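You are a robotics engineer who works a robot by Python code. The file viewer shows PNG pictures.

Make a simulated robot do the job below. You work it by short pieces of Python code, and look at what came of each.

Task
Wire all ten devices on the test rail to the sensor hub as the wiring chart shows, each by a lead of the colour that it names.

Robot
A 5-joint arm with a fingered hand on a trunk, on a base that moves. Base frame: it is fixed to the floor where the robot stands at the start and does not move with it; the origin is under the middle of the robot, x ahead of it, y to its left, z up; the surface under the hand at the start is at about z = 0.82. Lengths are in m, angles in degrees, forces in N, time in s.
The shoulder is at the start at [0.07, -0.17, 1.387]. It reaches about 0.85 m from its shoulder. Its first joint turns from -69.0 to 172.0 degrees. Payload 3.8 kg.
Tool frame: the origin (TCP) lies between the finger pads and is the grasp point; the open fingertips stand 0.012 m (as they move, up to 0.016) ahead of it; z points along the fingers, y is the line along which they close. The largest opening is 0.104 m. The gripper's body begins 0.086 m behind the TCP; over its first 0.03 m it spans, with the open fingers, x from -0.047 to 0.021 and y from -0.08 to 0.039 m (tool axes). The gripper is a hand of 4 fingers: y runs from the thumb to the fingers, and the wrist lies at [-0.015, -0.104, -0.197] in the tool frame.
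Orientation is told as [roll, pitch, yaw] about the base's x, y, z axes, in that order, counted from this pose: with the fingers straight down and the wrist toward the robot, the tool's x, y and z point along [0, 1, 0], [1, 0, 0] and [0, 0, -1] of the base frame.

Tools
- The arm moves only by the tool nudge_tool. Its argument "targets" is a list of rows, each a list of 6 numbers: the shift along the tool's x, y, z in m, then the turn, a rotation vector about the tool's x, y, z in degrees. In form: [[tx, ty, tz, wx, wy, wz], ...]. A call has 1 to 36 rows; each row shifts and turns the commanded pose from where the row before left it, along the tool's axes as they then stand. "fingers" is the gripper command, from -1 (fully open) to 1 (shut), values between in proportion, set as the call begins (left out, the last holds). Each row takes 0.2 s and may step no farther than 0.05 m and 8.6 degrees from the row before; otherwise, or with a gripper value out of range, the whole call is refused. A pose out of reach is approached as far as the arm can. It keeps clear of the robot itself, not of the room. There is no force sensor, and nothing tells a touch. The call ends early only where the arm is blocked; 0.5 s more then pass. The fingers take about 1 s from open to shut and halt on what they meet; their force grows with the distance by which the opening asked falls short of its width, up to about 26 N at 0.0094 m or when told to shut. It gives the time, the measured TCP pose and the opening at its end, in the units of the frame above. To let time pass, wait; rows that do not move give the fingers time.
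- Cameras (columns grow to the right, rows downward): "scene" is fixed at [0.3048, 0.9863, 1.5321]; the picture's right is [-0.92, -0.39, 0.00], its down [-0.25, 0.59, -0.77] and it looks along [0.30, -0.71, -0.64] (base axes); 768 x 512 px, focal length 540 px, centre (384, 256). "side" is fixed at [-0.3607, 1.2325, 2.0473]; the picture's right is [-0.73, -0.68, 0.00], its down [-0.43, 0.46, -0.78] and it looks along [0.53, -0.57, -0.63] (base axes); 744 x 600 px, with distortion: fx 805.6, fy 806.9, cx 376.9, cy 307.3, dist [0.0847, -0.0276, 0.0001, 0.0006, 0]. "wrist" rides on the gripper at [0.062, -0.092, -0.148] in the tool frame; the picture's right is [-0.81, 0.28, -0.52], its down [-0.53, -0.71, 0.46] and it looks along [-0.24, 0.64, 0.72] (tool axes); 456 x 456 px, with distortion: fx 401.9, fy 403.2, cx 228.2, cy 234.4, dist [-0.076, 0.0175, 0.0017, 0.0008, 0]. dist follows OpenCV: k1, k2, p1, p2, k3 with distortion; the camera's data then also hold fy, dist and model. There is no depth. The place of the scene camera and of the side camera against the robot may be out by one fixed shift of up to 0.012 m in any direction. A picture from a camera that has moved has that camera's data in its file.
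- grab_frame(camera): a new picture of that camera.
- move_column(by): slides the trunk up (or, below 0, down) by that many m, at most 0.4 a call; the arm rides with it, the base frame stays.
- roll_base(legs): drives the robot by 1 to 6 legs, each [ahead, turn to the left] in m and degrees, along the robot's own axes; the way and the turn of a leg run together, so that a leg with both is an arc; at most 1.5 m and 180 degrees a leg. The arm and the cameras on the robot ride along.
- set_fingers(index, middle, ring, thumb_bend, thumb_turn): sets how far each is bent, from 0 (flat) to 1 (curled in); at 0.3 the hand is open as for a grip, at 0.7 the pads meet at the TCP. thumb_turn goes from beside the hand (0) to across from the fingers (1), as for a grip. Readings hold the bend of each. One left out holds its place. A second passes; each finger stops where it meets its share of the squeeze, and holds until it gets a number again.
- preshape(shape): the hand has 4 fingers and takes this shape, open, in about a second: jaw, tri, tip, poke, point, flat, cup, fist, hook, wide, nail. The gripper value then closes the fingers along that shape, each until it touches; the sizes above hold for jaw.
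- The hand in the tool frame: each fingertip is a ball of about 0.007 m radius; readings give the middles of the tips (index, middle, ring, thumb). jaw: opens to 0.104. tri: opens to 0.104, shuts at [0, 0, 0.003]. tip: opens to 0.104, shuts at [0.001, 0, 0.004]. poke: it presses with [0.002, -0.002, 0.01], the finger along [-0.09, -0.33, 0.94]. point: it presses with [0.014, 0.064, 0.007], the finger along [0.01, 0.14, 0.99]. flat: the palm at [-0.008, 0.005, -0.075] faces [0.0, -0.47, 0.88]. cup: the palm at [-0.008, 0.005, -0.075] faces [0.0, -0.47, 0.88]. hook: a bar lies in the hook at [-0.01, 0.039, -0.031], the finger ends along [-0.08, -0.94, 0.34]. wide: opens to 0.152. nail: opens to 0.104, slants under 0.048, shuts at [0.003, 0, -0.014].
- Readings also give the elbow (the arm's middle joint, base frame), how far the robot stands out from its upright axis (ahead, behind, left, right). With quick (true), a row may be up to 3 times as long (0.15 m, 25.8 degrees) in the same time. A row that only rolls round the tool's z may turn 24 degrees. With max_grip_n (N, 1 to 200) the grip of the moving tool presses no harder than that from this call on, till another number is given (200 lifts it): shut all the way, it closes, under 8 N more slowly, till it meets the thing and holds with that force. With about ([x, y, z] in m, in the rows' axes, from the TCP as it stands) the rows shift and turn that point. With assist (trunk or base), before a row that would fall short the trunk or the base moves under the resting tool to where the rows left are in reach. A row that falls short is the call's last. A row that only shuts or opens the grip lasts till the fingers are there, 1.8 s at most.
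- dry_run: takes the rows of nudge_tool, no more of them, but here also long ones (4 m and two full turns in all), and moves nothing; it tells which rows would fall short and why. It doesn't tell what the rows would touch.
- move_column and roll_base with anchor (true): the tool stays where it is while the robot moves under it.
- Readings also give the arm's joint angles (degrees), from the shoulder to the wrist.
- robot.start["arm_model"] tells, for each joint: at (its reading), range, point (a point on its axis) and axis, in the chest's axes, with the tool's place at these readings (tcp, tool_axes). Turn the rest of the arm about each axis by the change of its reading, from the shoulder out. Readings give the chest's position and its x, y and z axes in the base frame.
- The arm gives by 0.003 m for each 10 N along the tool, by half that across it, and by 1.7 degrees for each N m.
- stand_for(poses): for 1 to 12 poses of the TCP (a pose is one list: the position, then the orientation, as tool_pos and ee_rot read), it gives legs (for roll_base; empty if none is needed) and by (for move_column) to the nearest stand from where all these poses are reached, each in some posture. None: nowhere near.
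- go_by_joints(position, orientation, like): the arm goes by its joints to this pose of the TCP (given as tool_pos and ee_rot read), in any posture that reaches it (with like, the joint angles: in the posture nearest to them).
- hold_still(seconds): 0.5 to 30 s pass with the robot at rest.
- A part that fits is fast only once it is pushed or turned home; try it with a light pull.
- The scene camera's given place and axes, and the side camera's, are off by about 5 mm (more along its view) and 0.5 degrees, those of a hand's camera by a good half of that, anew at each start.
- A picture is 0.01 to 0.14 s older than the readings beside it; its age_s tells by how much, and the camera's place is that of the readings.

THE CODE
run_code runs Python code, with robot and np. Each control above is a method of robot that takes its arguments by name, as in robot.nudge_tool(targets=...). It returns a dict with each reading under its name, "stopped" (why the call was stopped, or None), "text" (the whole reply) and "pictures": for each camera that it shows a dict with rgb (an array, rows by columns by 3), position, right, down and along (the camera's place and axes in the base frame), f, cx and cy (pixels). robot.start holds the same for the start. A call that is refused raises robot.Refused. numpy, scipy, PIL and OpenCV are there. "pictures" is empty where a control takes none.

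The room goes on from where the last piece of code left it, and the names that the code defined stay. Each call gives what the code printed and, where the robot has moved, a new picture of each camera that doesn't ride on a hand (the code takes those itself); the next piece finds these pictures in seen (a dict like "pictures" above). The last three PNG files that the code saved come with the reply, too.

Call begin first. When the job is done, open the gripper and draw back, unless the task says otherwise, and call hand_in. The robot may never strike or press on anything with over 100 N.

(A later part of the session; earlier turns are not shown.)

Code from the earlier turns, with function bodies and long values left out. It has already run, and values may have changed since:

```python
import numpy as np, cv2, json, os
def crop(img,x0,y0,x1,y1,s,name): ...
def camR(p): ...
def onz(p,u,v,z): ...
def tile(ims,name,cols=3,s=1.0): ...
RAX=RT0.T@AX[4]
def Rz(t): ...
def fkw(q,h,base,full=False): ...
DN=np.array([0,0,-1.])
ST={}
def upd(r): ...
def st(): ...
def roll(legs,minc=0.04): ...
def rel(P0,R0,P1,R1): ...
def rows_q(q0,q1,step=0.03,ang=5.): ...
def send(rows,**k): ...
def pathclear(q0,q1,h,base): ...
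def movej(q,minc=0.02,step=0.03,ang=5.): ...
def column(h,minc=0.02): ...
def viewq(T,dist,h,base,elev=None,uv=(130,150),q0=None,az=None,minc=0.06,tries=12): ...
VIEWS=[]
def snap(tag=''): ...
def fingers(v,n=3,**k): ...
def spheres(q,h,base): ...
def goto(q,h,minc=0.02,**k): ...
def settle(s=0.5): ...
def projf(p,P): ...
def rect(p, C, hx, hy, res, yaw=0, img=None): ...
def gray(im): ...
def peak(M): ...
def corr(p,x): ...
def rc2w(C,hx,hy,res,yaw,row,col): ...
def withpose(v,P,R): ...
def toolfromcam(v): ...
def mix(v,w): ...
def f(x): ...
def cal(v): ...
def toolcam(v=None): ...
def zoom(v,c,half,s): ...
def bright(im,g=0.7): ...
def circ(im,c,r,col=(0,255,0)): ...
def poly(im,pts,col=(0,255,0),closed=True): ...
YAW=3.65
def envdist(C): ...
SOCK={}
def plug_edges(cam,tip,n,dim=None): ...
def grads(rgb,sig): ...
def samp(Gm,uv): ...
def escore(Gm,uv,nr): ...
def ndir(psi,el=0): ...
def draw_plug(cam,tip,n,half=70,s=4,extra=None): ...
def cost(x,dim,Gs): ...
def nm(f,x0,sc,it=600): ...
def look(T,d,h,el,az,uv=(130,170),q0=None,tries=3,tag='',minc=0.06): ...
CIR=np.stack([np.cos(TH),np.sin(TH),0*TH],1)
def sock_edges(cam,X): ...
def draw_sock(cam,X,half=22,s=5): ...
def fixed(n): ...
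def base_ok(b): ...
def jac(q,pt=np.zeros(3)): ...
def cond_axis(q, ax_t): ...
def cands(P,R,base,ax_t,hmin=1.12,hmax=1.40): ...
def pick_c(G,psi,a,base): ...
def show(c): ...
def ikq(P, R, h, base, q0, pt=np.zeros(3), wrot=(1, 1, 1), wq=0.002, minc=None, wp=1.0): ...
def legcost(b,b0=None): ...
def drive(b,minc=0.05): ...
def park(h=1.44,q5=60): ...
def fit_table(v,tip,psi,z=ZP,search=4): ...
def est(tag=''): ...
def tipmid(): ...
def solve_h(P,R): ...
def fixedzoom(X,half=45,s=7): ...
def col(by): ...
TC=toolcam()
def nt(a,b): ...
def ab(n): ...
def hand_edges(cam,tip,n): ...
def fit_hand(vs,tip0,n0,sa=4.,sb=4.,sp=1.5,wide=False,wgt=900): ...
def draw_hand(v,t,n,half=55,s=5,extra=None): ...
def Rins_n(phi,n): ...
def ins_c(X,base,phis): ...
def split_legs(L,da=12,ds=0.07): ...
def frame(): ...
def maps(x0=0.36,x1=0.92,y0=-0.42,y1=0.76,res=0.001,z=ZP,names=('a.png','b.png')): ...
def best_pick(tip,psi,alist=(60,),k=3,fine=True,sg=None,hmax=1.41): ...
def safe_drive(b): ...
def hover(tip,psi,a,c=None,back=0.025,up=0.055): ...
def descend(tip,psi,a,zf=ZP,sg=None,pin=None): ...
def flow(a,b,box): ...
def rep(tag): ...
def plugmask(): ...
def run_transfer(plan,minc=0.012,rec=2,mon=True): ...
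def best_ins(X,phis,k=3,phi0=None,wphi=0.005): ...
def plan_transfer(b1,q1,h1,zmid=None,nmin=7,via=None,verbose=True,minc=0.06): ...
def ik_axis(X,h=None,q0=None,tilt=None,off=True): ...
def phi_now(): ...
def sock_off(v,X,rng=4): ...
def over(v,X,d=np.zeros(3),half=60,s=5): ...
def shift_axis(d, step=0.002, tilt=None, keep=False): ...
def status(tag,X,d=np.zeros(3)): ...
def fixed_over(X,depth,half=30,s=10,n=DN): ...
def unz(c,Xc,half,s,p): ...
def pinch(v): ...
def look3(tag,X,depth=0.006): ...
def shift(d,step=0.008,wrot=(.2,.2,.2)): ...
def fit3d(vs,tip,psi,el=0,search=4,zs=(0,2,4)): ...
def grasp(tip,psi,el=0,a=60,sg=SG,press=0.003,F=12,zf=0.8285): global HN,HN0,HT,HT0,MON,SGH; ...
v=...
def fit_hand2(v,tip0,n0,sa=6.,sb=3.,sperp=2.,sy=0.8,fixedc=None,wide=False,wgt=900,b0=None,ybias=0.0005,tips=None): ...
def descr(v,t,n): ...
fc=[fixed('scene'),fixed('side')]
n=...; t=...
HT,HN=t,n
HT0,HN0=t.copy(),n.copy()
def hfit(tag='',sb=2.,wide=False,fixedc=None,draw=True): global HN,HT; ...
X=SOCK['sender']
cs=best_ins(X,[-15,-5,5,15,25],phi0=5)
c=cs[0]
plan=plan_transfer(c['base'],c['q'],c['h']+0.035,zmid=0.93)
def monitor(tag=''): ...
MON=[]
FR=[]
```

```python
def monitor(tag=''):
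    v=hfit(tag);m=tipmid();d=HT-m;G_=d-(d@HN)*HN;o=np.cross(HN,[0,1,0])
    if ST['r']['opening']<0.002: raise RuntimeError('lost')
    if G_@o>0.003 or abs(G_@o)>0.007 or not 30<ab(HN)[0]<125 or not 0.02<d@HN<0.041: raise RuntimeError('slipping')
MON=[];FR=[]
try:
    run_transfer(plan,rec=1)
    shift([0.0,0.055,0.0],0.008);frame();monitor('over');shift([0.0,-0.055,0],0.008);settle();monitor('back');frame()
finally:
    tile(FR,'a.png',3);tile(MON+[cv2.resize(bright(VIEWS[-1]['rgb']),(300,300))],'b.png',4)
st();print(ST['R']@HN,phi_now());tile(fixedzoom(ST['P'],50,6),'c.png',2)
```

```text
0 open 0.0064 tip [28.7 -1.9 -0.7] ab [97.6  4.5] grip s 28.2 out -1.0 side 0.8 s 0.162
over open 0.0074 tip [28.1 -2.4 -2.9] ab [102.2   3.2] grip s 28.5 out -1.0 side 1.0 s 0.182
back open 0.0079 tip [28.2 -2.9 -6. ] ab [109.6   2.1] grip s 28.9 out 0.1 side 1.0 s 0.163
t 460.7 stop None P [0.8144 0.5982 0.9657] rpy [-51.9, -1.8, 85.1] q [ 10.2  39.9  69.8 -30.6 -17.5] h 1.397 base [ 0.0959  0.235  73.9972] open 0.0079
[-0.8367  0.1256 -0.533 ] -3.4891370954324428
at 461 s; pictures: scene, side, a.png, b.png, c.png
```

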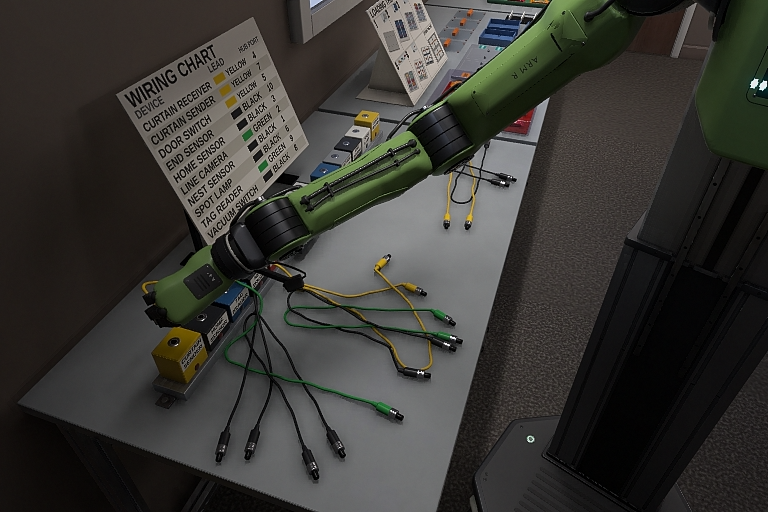

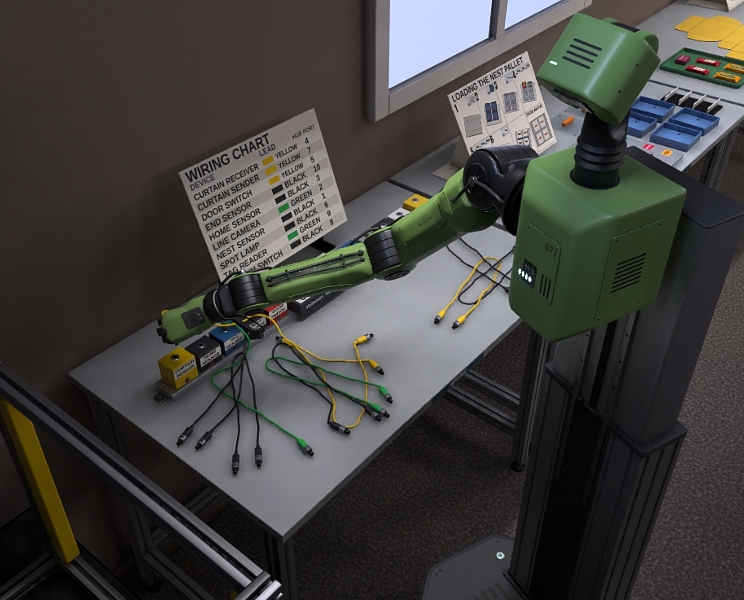

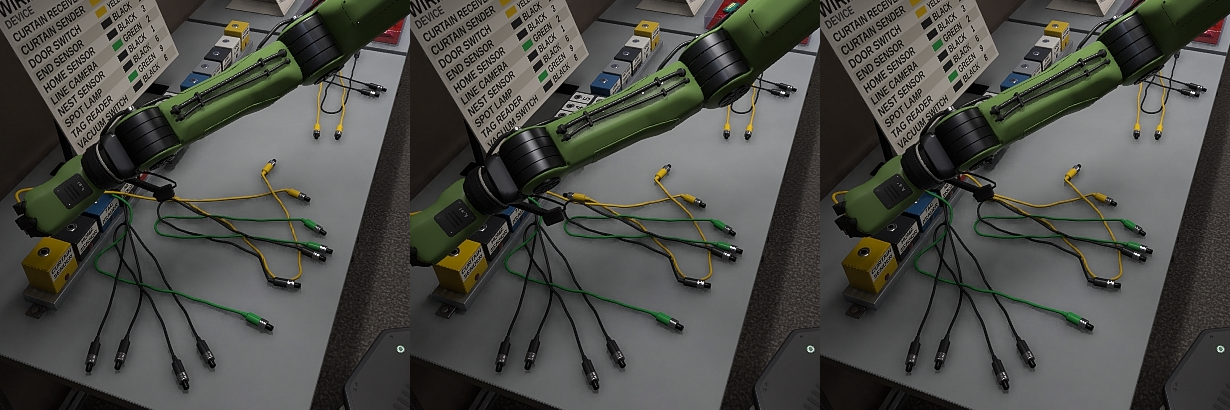

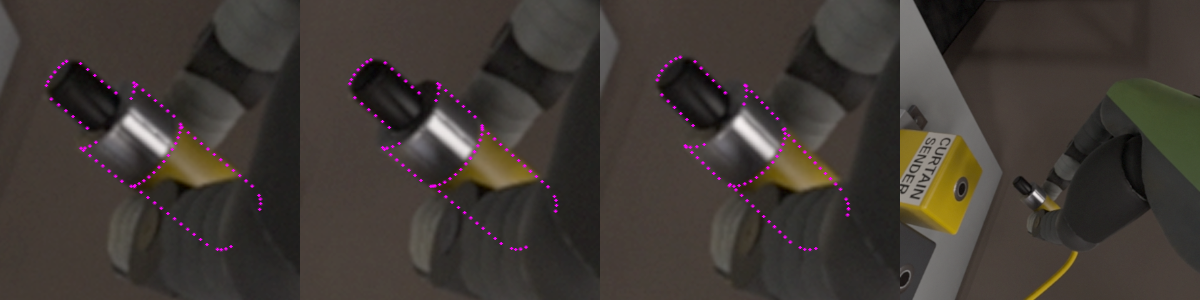

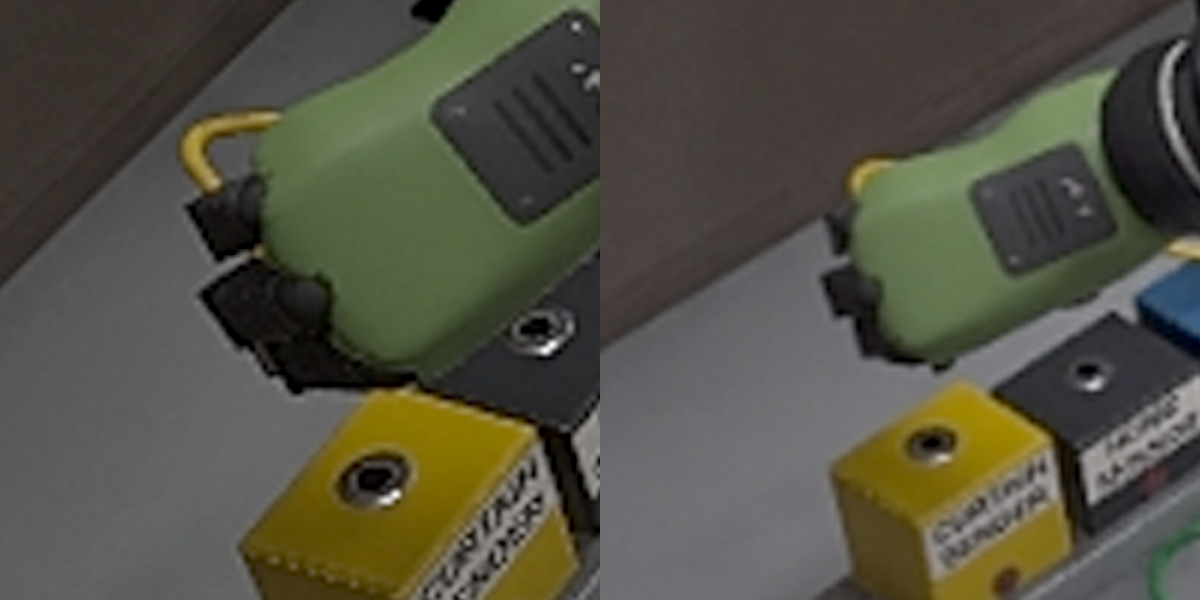

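```python
cs_=fixed('scene');ZS=SOCK['sender'][2]
for p_ in [(385,390),(535,425),(420,590),(240,550)]:
    Pc=onz(cs_,*unz(cs_,ST['P'],50,6,p_),ZS);print(Rz(YAW).T@(Pc-SOCK['sender']))
MON=[];v=hfit('now',sb=4,wide=True);tile([draw_hand(v,HT,HN,50,6)],'a.png',1)
print(v['Pm']+v['Rm']@HT-X,v['Rm']@HN)
```

```text
[ 0.0159 -0.0264  0.    ]
[-0.0287 -0.0288  0.    ]
[-0.0332  0.0272  0.    ]
[0.0173 0.0314 0.    ]
now open 0.0079 tip [28.2 -2.9 -6.2] ab [110.4   1.9] grip s 28.9 out 0.4 side 1.1 s 0.164
[-0.0234  0.0023  0.0493] [-0.845   0.1211 -0.5208]
at 461 s; pictures: a.png
```

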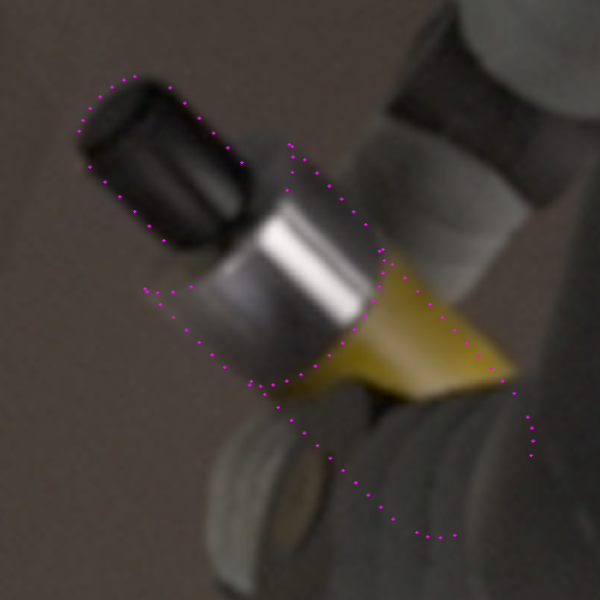

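```python
def pinch_to(T,step=0.005):
    v=est();d=np.array(T)-pinch(v)
    q=ST['q'].copy();P,R=fkw(q,ST['h'],ST['base']);m=tipmid();P=P+R@m;k=int(np.linalg.norm(d)/step)+1;rows=[]
    for i in range(1,k+1):
        qn,ep,er=ikq(P+d*i/k,R,ST['h'],ST['base'],q,pt=m,wrot=(.1,.1,.1),wq=0.01);rows+=list(rows_q(q,qn,0.03,3));q=qn
    r=send(rows);settle()
    if r['stopped']: raise RuntimeError(r['stopped'])
def upright_info(v):
    nw=v['Rm']@HN;print('   tip-X',np.round((v['Pm']+v['Rm']@HT-X)*1000,1),'n',np.round(nw,2),'tilt %.1f'%np.degrees(np.arccos(-nw[2])),'phi %.0f'%phi_now())
MON=[];ux=Rz(YAW)[:,0]
pinch_to(X+0.053*ux+[0,0,0.035]);upright_info(hfit('behind',wide=True))
Lg=(HT-tipmid())@HN;nw=ST['R']@HN
pinch_to(X+0.027*ux+[0,0,-0.005]-Lg*nw);upright_info(hfit('low',wide=True))
th0=np.degrees(np.arccos(-(ST['R']@HN)[2]))
for th in (45,30,15,0):
    if th>th0: continue
    pinch_to(X+(0.0205+Lg*np.sin(np.radians(th)))*ux+[0,0,-0.005+Lg*np.cos(np.radians(th))],0.003);HN=nt(ab(HN)[0]-10,ab(HN)[1]);HT=tipmid()+Lg*HN;upright_info(hfit('th%d'%th,wide=True))
tile(MON,'a.png',3,1.3)
```

```text
behind open 0.007 tip [28.1 -3.6 -5.9] ab [110.6   0.8] grip s 29.3 out 0.6 side 0.8 s 0.164
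   tip-X [27.8  7.7 19.6] n [-0.83  0.12 -0.54] tilt 57.3 phi -5
low open 0.007 tip [28.6 -4.  -6.2] ab [110.3   0.2] grip s 29.8 out 0.4 side 0.7 s 0.145
   tip-X [27.3  2.5 -6. ] n [-0.83  0.11 -0.54] tilt 57.3 phi -4
th45 open 0.0067 tip [28.6 -3.5  4.3] ab [88.8  1. ] grip s 29.1 out 0.2 side 0.8 s 0.163
   tip-X [24.6  6.9 -7.3] n [-0.58  0.1  -0.81] tilt 36.4 phi -4
th30 open 0.0072 tip [29.9 -4.   7.6] ab [81.1 -0. ] grip s 29.2 out -0.9 side 0.6 s 0.169
   tip-X [21.1  3.9 -4.6] n [-0.48  0.07 -0.88] tilt 28.8 phi -4
th15 open 0.0062 tip [24.7 -5.4 18.8] ab [57.7 -2.9] grip s 28.0 out 0.2 side 0.4 s 0.165
   tip-X [23.4  2.7 -5.1] n [-0.1  -0.01 -0.99] tilt 5.8 phi -4
th0 open 0.0062 tip [19.  -4.2 24.8] ab [41.2 -0.6] grip s 27.6 out 0.5 side 0.5 s 0.160
   tip-X [26.5  1.5 -3. ] n [ 0.18  0.   -0.98] tilt 10.5 phi -3
at 473 s; pictures: scene, side, a.png
```

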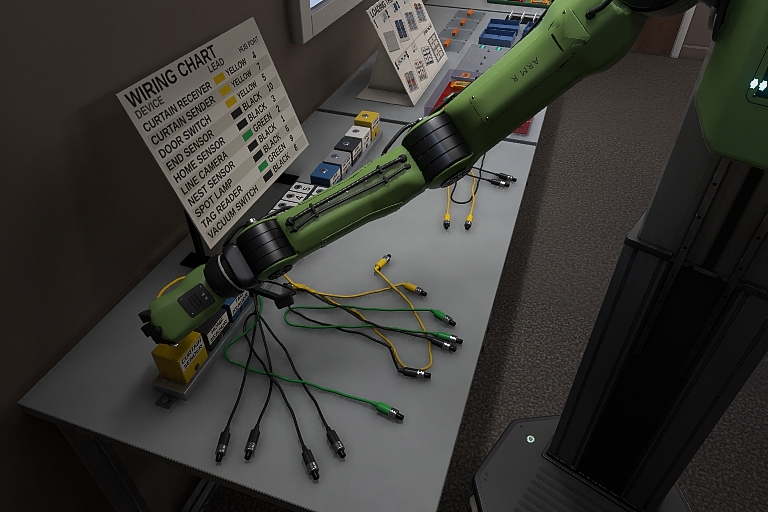

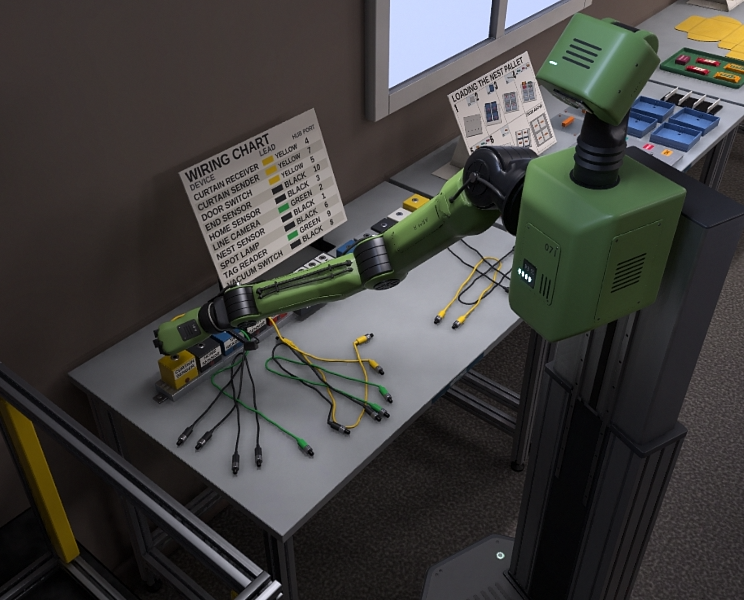

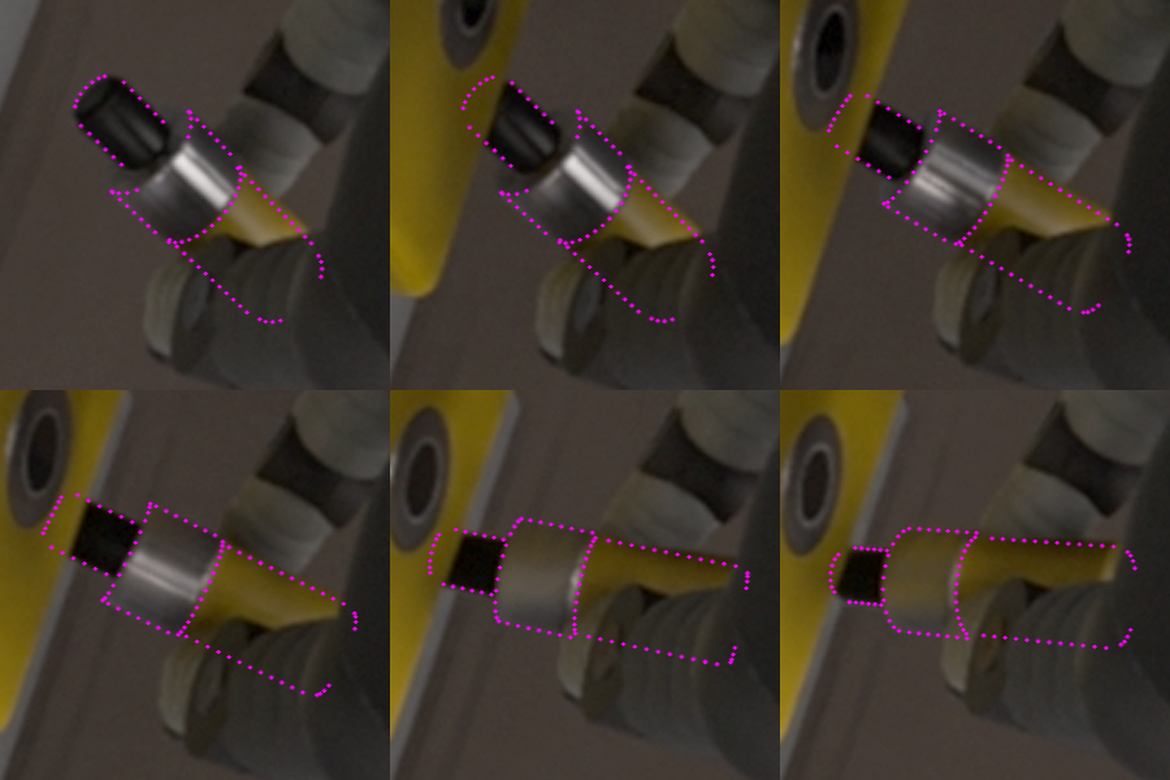

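```python
MON=[]
pinch_to(X+0.021*ux+[0,0,0.040],0.003);upright_info(hfit('up',wide=True))
pinch_to(X+0.0*ux+[0,0,0.040],0.003);upright_info(hfit('over',wide=True))
tile(MON+[cv2.resize(bright(VIEWS[-1]['rgb']),(300,300))],'a.png',3,1.3)
```

```text
up open 0.0069 tip [22.3 -3.1 22.1] ab [47.9  1.4] grip s 28.1 out 0.3 side 0.7 s 0.177
   tip-X [22.3  4.1 12.2] n [ 0.08  0.05 -1.  ] tilt 5.2 phi -4
over open 0.007 tip [22.5 -3.6 21.5] ab [48.7  0.8] grip s 27.8 out 0.1 side 0.5 s 0.187
   tip-X [ 1.   1.1 11.5] n [ 0.04  0.04 -1.  ] tilt 3.2 phi -3
at 478 s; pictures: scene, side, a.png
```

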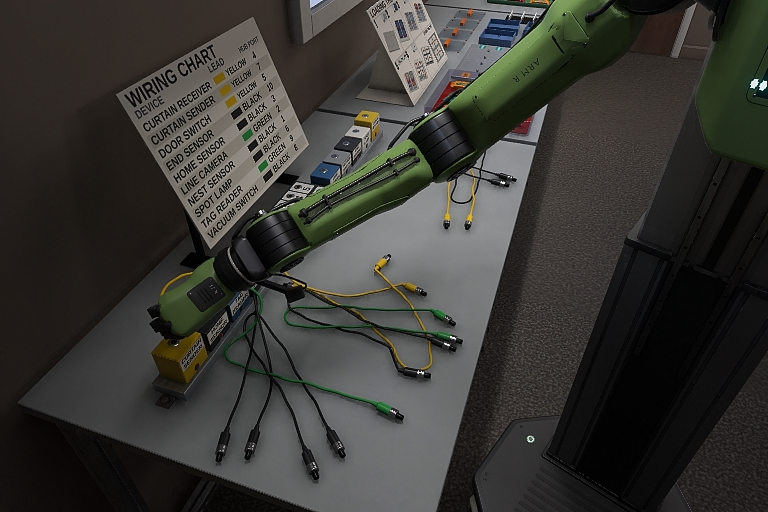

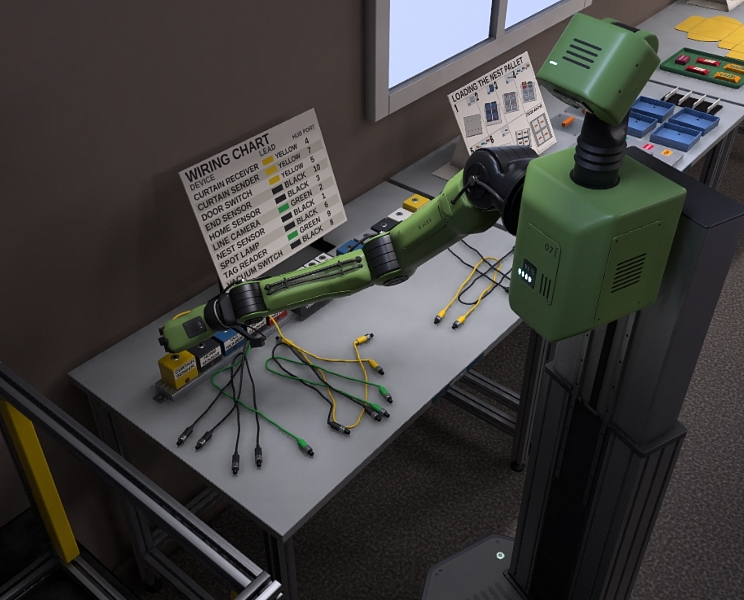

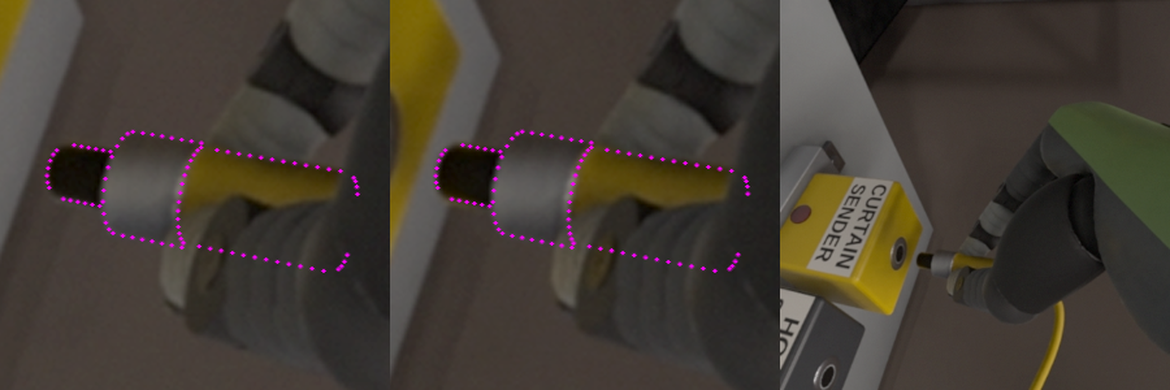

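```python
def in_edges(v,X,off,depth,tx,ty):
    n=np.array([-np.tan(np.radians(tx)),-np.tan(np.radians(ty)),-1.]);n/=np.linalg.norm(n)
    Xo=X+off;tip=Xo-[0,0,0.002]+n*(depth-0.002)
    uv,nr,G_=plug_edges(v,tip,n);keep=~np.isin(G_,(0,3,6));idx=np.where(G_==2)[0];keep[idx[3:12]]=False;keep[idx[18:]]=False
    if depth>0.0095: keep&=G_!=4
    su,sn=sock_edges(v,Xo);a=v['position']-X;a[2]=0;a/=np.linalg.norm(a);ks=np.r_[np.zeros(36,bool),CIR@a>-0.35]
    return tip,n,uv[keep],nr[keep],su[ks],sn[ks]
def fit_in(v,X,d0,depth0,rng=(-3,-1.5,0,1.5,3),sout=1.5,out0=0.):
    g1=grads(v['rgb'],0.8);g2=grads(v['rgb'],1.5);R=camR(v);pm=pinch(v);yt=v['Rm'][:,1]
    def f(x,g):
        off=d0+(R[:,0]*x[3]+R[:,1]*x[4])/1000;tip,n,uv,nr,su,sn=in_edges(v,X,off,x[0]/1000,x[1],x[2])
        e=(tip-off+d0*0.5-pm);e=(e-(e@n)*n)*1000;o=np.cross(yt,n);o=-o/np.linalg.norm(o)
        return -escore(g,uv,nr)-0.5*escore(g,su,sn)+((x[3]**2+x[4]**2)/0.7**2+((e@yt-0.3)/1.2)**2+((e@o-out0)/sout)**2+max(0,x[0]-12)**2*10)/900
    t0=np.degrees(np.arctan2((pm-X)[:2],(pm-X)[2]))
    st_=sorted([(f(x,g2),i,x) for i,x in enumerate([np.r_[min(depth0*1000+dd,12),t0+[a,b],0,0] for dd in rng for a in(-3,0,3) for b in(-3,0,3)])])
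    best=min((nm(lambda x:f(x,g1),x,[.8,2,2,.4,.4],350) for _,_,x in st_[:3]),key=lambda s:s.fun);x=best.x
    off=d0+(R[:,0]*x[3]+R[:,1]*x[4])/1000;tip,n,uv,nr,su,sn=in_edges(v,X,off,x[0]/1000,x[1],x[2])
    im,m=zoom(v,projf(v,X+[0,0,0.013])[0],45,3.5);im=bright(im,0.55)
    for p_ in m(np.vstack([uv,su])): cv2.circle(im,(int(p_[0]*16),int(p_[1]*16)),12,(255,0,255),-1,cv2.LINE_AA,4)
    cv2.putText(im,'%.1f'%x[0],(5,20),0,0.6,(255,255,0),1)
    return dict(depth=x[0]/1000,tilt=x[1:3],off=off,tip=tip,n=n,s=(tip-off-pm)@n,im=im,score=escore(g1,uv,nr))
def align(X,height,it=2):
    global DS
    for k in range(it+1):
        v=hfit('align',draw=False);d,s_=sock_off(v,X,3);e=X+d+[0,0,height]-(v['Pm']+v['Rm']@HT);nw=v['Rm']@HN
        print('   sock',np.round(d*1000,1),'%.2f'%s_,'err',np.round(e*1000,1),'n',np.round(nw,3));DS=d
        if k==it or (np.linalg.norm(e)<0.0011 and np.hypot(*nw[:2])<0.035): break
        shift_axis(e,0.002,tilt=DN);settle()
    MON.append(cv2.resize(over(v,X,d,45,3.5),(315,315)));return v,e
MON=[];v,e=align(X,0.005)
Z0=v['Pm'][2];shift_axis(e+[0,0,-0.009],0.001);CZ=Z0+e[2]-0.009;settle();v=est();F=fit_in(v,X,DS,0.004);MON.append(F['im'])
print({k:np.round(F[k],4) for k in('depth','tilt','off','s','score')},'lag',(v['Pm'][2]-CZ)*1000,(pinch(v)-X)*1000)
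tile(MON,'a.png',2,1.8)
```

```text
align open 0.007 tip [22.5 -3.7 21.3] ab [48.9  0.8] grip s 27.8 out 0.0 side 0.3 s 0.188
   sock [-1.1  1.4  0. ] 0.24 err [-1.9  0.3 -6.6] n [ 0.041  0.037 -0.998]
align open 0.007 tip [22.6 -4.  21. ] ab [49.3  0.7] grip s 27.7 out -0.1 side 0.1 s 0.191
   sock [-0.6  1.1  0.4] 0.24 err [ 0.1 -1.   0. ] n [-0.009  0.001 -1.   ]
{'depth': np.float64(0.0037), 'tilt': array([ 0.5793, -1.3933]), 'off': array([-0.0003,  0.0009,  0.0007]), 's': np.float64(0.0287), 'score': np.float64(0.1634)} lag 0.736800679854932 [-1.1344 -0.4522 25.0601]
at 482 s; pictures: scene, side, a.png
```

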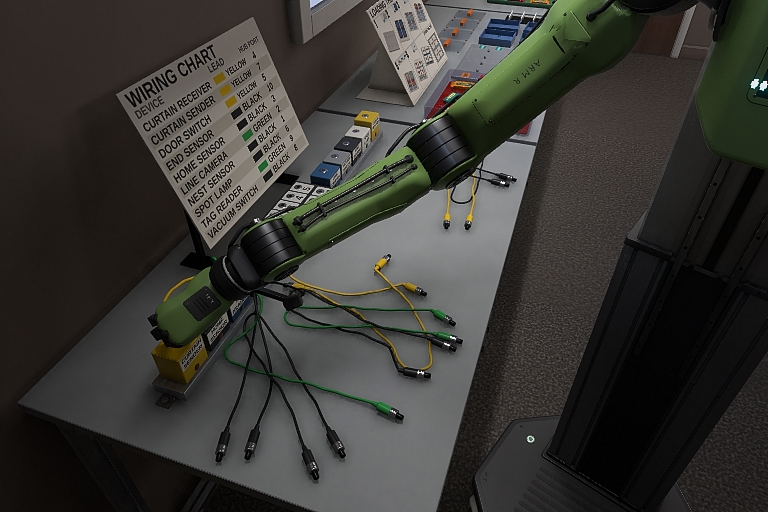

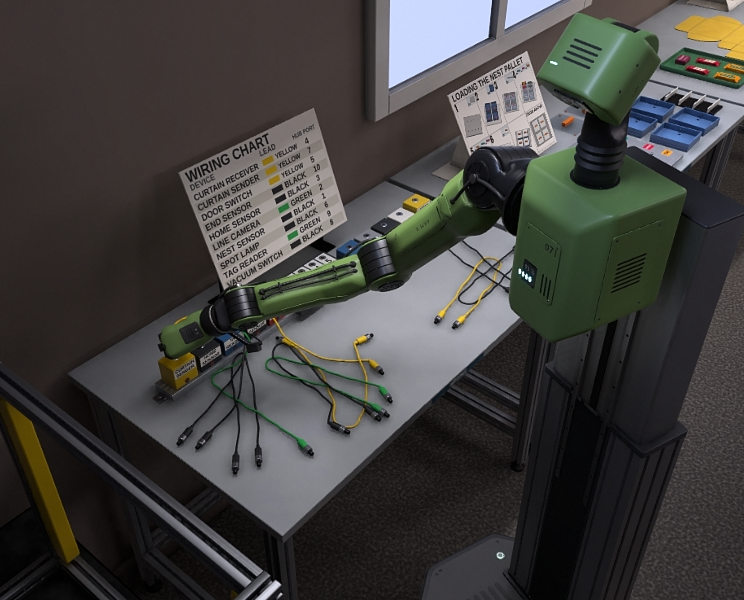

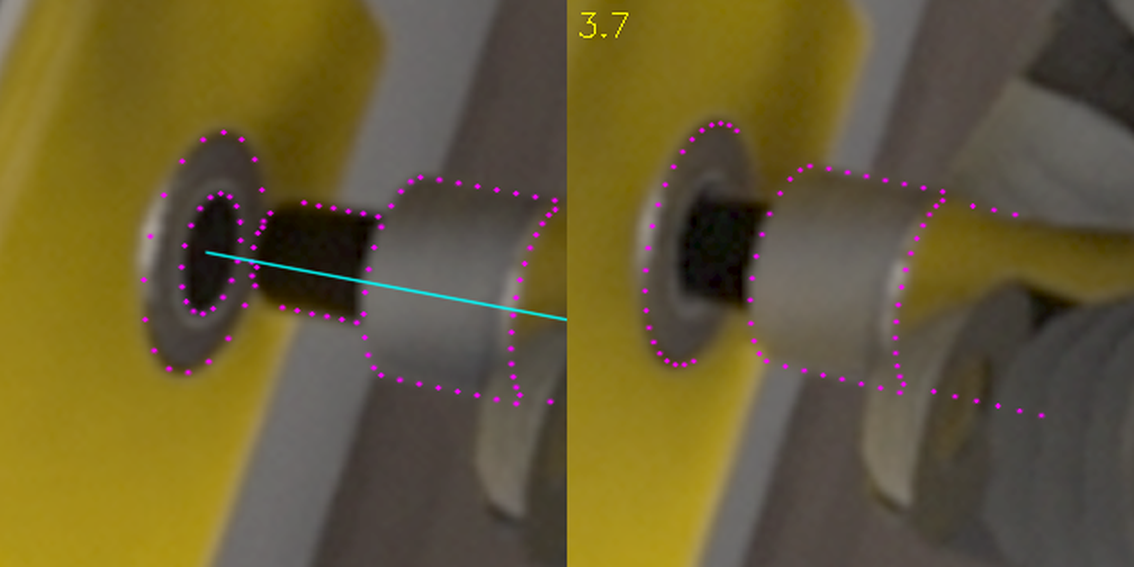

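```python
def push(X,F,CMD,steps=10,maxlag=0.0095,dz=0.002,ff=0.25,goal=0.0108,gain=0.8):
    # CMD: commanded TCP place (world), kept up to date
    extra=0
    for k in range(steps):
        v=cal(VIEWS[-1]);lag=v['Pm']-CMD;yt=np.r_[v['Rm'][:2,1],0]
        lat=-gain*np.r_[np.tan(np.radians(F['tilt']))*max(0.015,F['s']-F['depth']),0];nl=np.linalg.norm(lat)
        if nl>0.002: lat*=0.002/nl
        down=dz if lag[2]<maxlag and np.hypot(*F['tilt'])<5 else 0
        d=lat+[0,0,-down]-ff*down*yt*(lag[2]>0.001 or F['depth']>0.004)
        r=shift_axis(d,0.0007);CMD+=d;settle();v=est('push');F=fit_in(v,X,DS,F['depth']+0.001);MON.append(F['im'])
        print('push',k,'depth %.1f'%(F['depth']*1000),'tilt',np.round(F['tilt'],1),'grip s %.1f'%(F['s']*1000),'lag',np.round((v['Pm']-CMD)*1000,1),'open',ST['r']['opening'],'sc %.2f'%F['score'],r['stopped'] or '')
        if r['stopped'] or F['s']<0.020 or ST['r']['opening']<0.002: break
        if F['depth']>goal:
            extra+=1
            if extra>=2: break
    return F,CMD
CMD=np.r_[v['Pm'][:2],CZ];MON=[]
F,CMD=push(X,F,CMD,8)
tile(MON,'a.png',4,1.1)
```

```text
push 0 depth 4.1 tilt [-0.5  0.9] grip s 27.7 lag [-0.   0.6  0.9] open 0.0045 sc 0.16 
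push 1 depth 5.8 tilt [0.2 1.4] grip s 28.2 lag [0.1 1.8 1.9] open 0.005 sc 0.16 
push 2 depth 6.3 tilt [ 0.4 -0.2] grip s 27.5 lag [-0.1  1.9  2.8] open 0.005 sc 0.16 
push 3 depth 7.1 tilt [0.3 0.2] grip s 28.6 lag [-0.7  2.4  5. ] open 0.0049 sc 0.16 
push 4 depth 7.6 tilt [ 0.5 -0.9] grip s 27.5 lag [-0.1  2.8  5.4] open 0.0049 sc 0.16 
push 5 depth 8.0 tilt [ 0.3 -1. ] grip s 27.5 lag [-0.   2.7  7.3] open 0.0049 sc 0.16 
push 6 depth 12.1 tilt [-3.9 -3. ] grip s 28.0 lag [-0.   2.5  5.7] open 0.0049 sc 0.14 
push 7 depth 9.5 tilt [-7.1 -4. ] grip s 24.8 lag [-0.4  3.2  7.1] open 0.0049 sc 0.14
at 493 s; pictures: scene, side, a.png
```

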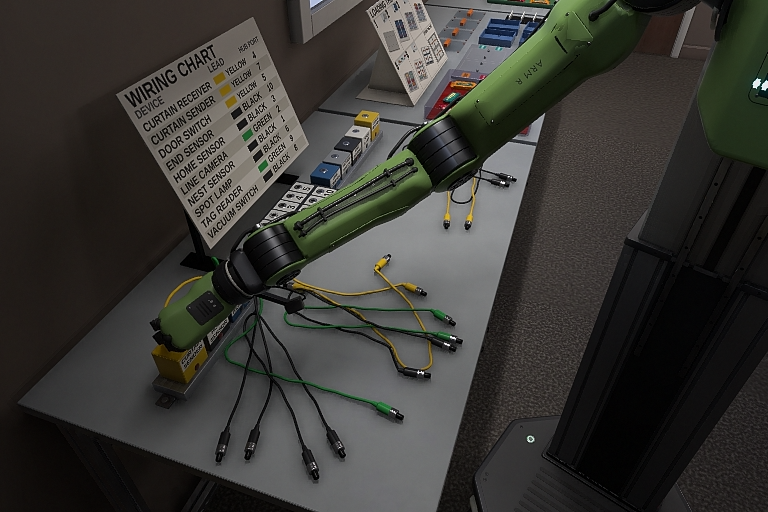

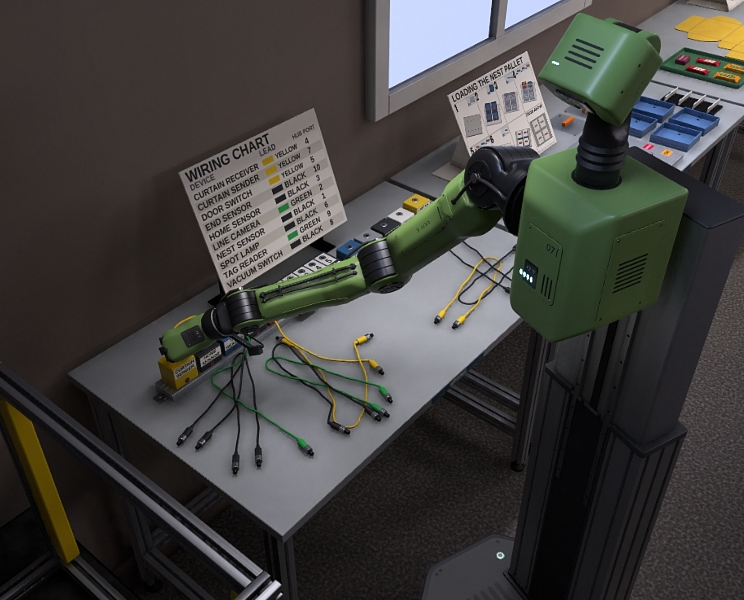

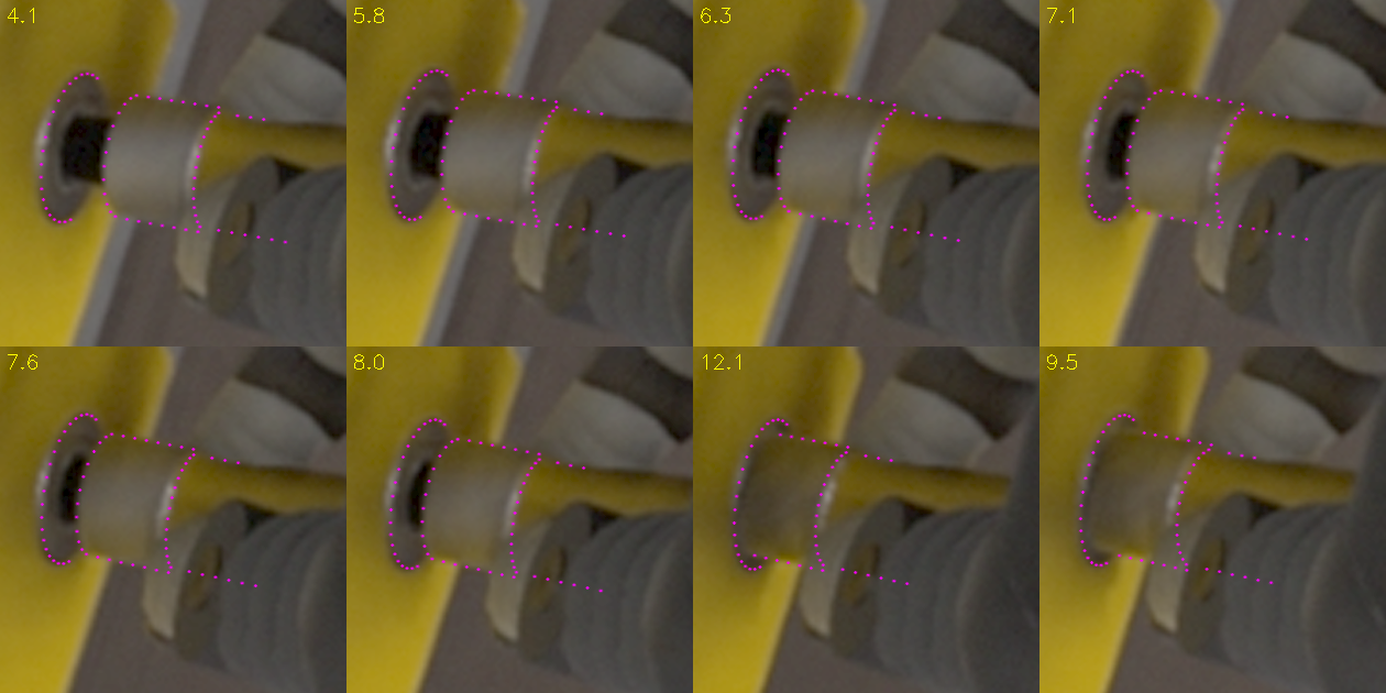

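```python
def finish_plug(X,CMD,pull=0.003,opening=0.58):
    v=cal(VIEWS[-1]);lag=v['Pm']-CMD;shift_axis(lag,0.002);CMD+=lag;settle();v0=est('unloaded');F0=fit_in(v0,X,DS,0.012,rng=(-1,0));MON.append(F0['im'])
    shift_axis([0,0,pull],0.001);CMD[2]+=pull;settle();v=est('pull');F=fit_in(v,X,DS,0.012,rng=(-3,-1.5,0));MON.append(F['im'])
    print('pull: depth %.1f -> %.1f'%(F0['depth']*1000,F['depth']*1000),'lag',np.round((v['Pm']-CMD)*1000,1))
    shift_axis([0,0,-pull],0.0015);fingers(opening,5);settle();v=est('released');F=fit_in(v,X,DS,0.012,rng=(-3,-1.5,0),sout=5);MON.append(F['im']);print('released depth %.1f'%(F['depth']*1000),np.round(F['tilt'],1),ST['r']['opening'])
    return F
def retreat(d1=0.035,d2=0.035,up=0.05):
    z=ST['R'][:,2].copy();r=ST['R']@RAX
    shift(-d1*z,0.008);frame();shift(-d2*r+[0,0,up],0.012);settle();v=est('after');MON.append(cv2.resize(bright(v['rgb']),(315,315)));frame();return v
MON=[];FR=[];finish_plug(X,CMD);v=retreat();tile(MON,'a.png',4,1.1);tile(FR,'b.png',2)
```

```text
pull: depth 11.3 -> 12.0 lag [ 1.2  0.  -0.7]
released depth 12.3 [ 5.7 10.1] 0.0235
at 504 s; pictures: scene, side, a.png, b.png
```

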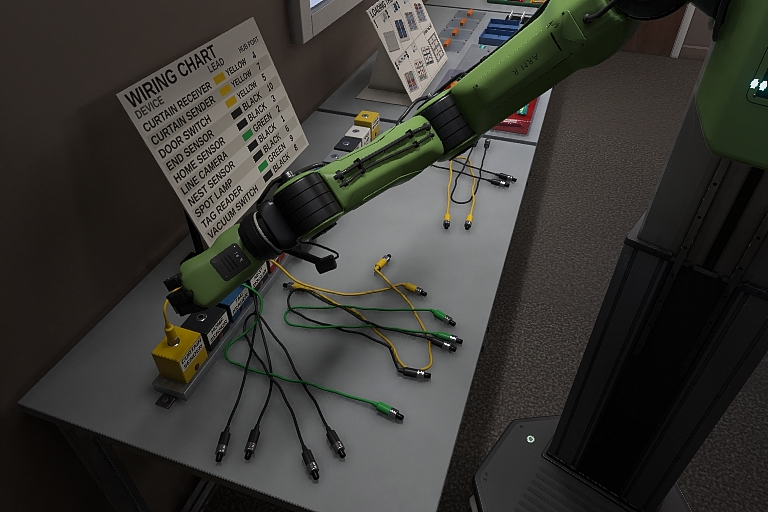

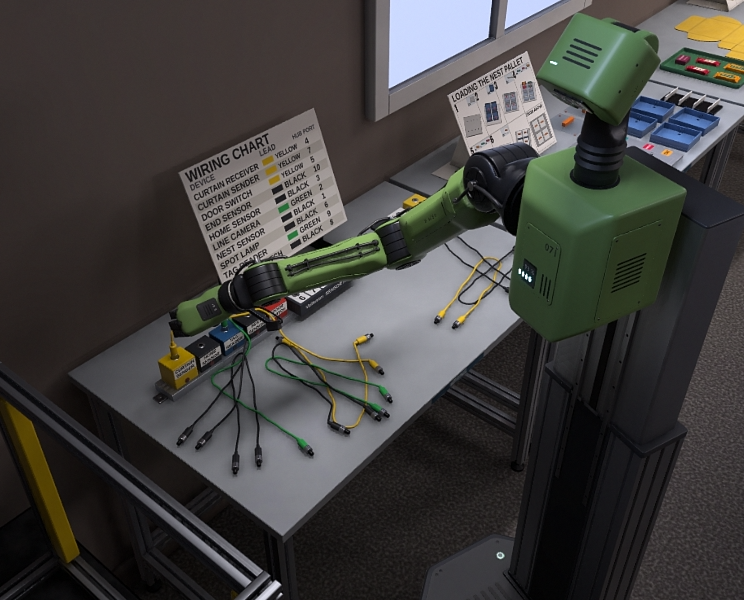

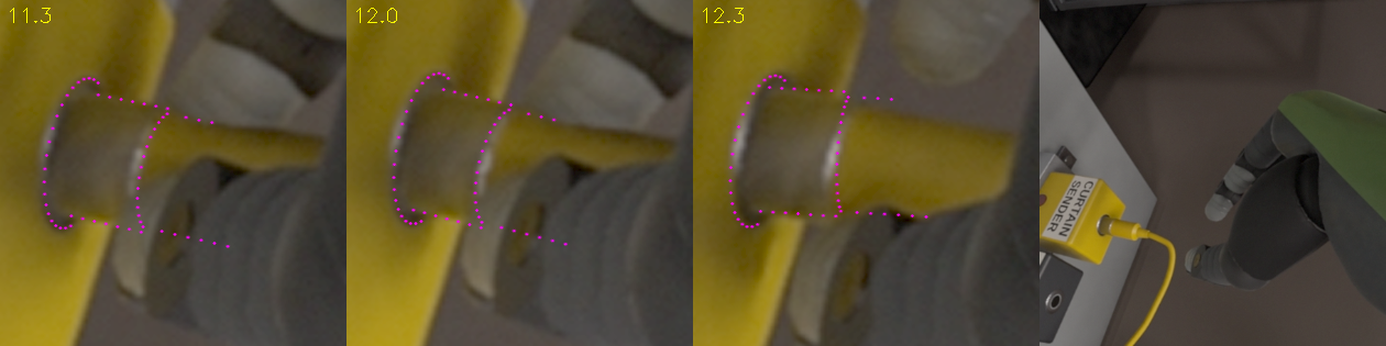

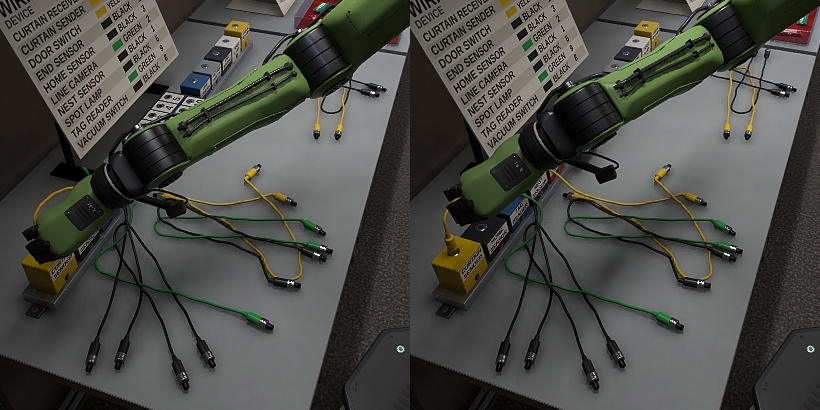

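```python
shift(np.array([-0.04,-0.02,0.05]),0.02);goto([-50,90,110,-30,30],1.46,0.04);st()
maps(0.38,0.92,0.05,0.75,0.0006);c_=fixed('scene');crop(bright(c_['rgb']),130,200,400,420,4,'c.png')
```

```text
t 509.4 stop None P [0.6804 0.4641 1.0442] rpy [-40.7, 16.5, 111.1] q [-49.7  89.8 110.3 -30.1  29.8] h 1.4606 base [ 0.0967  0.2341 74.0027] open 0.0219
at 509 s; pictures: scene, side, a.png, b.png, c.png
```

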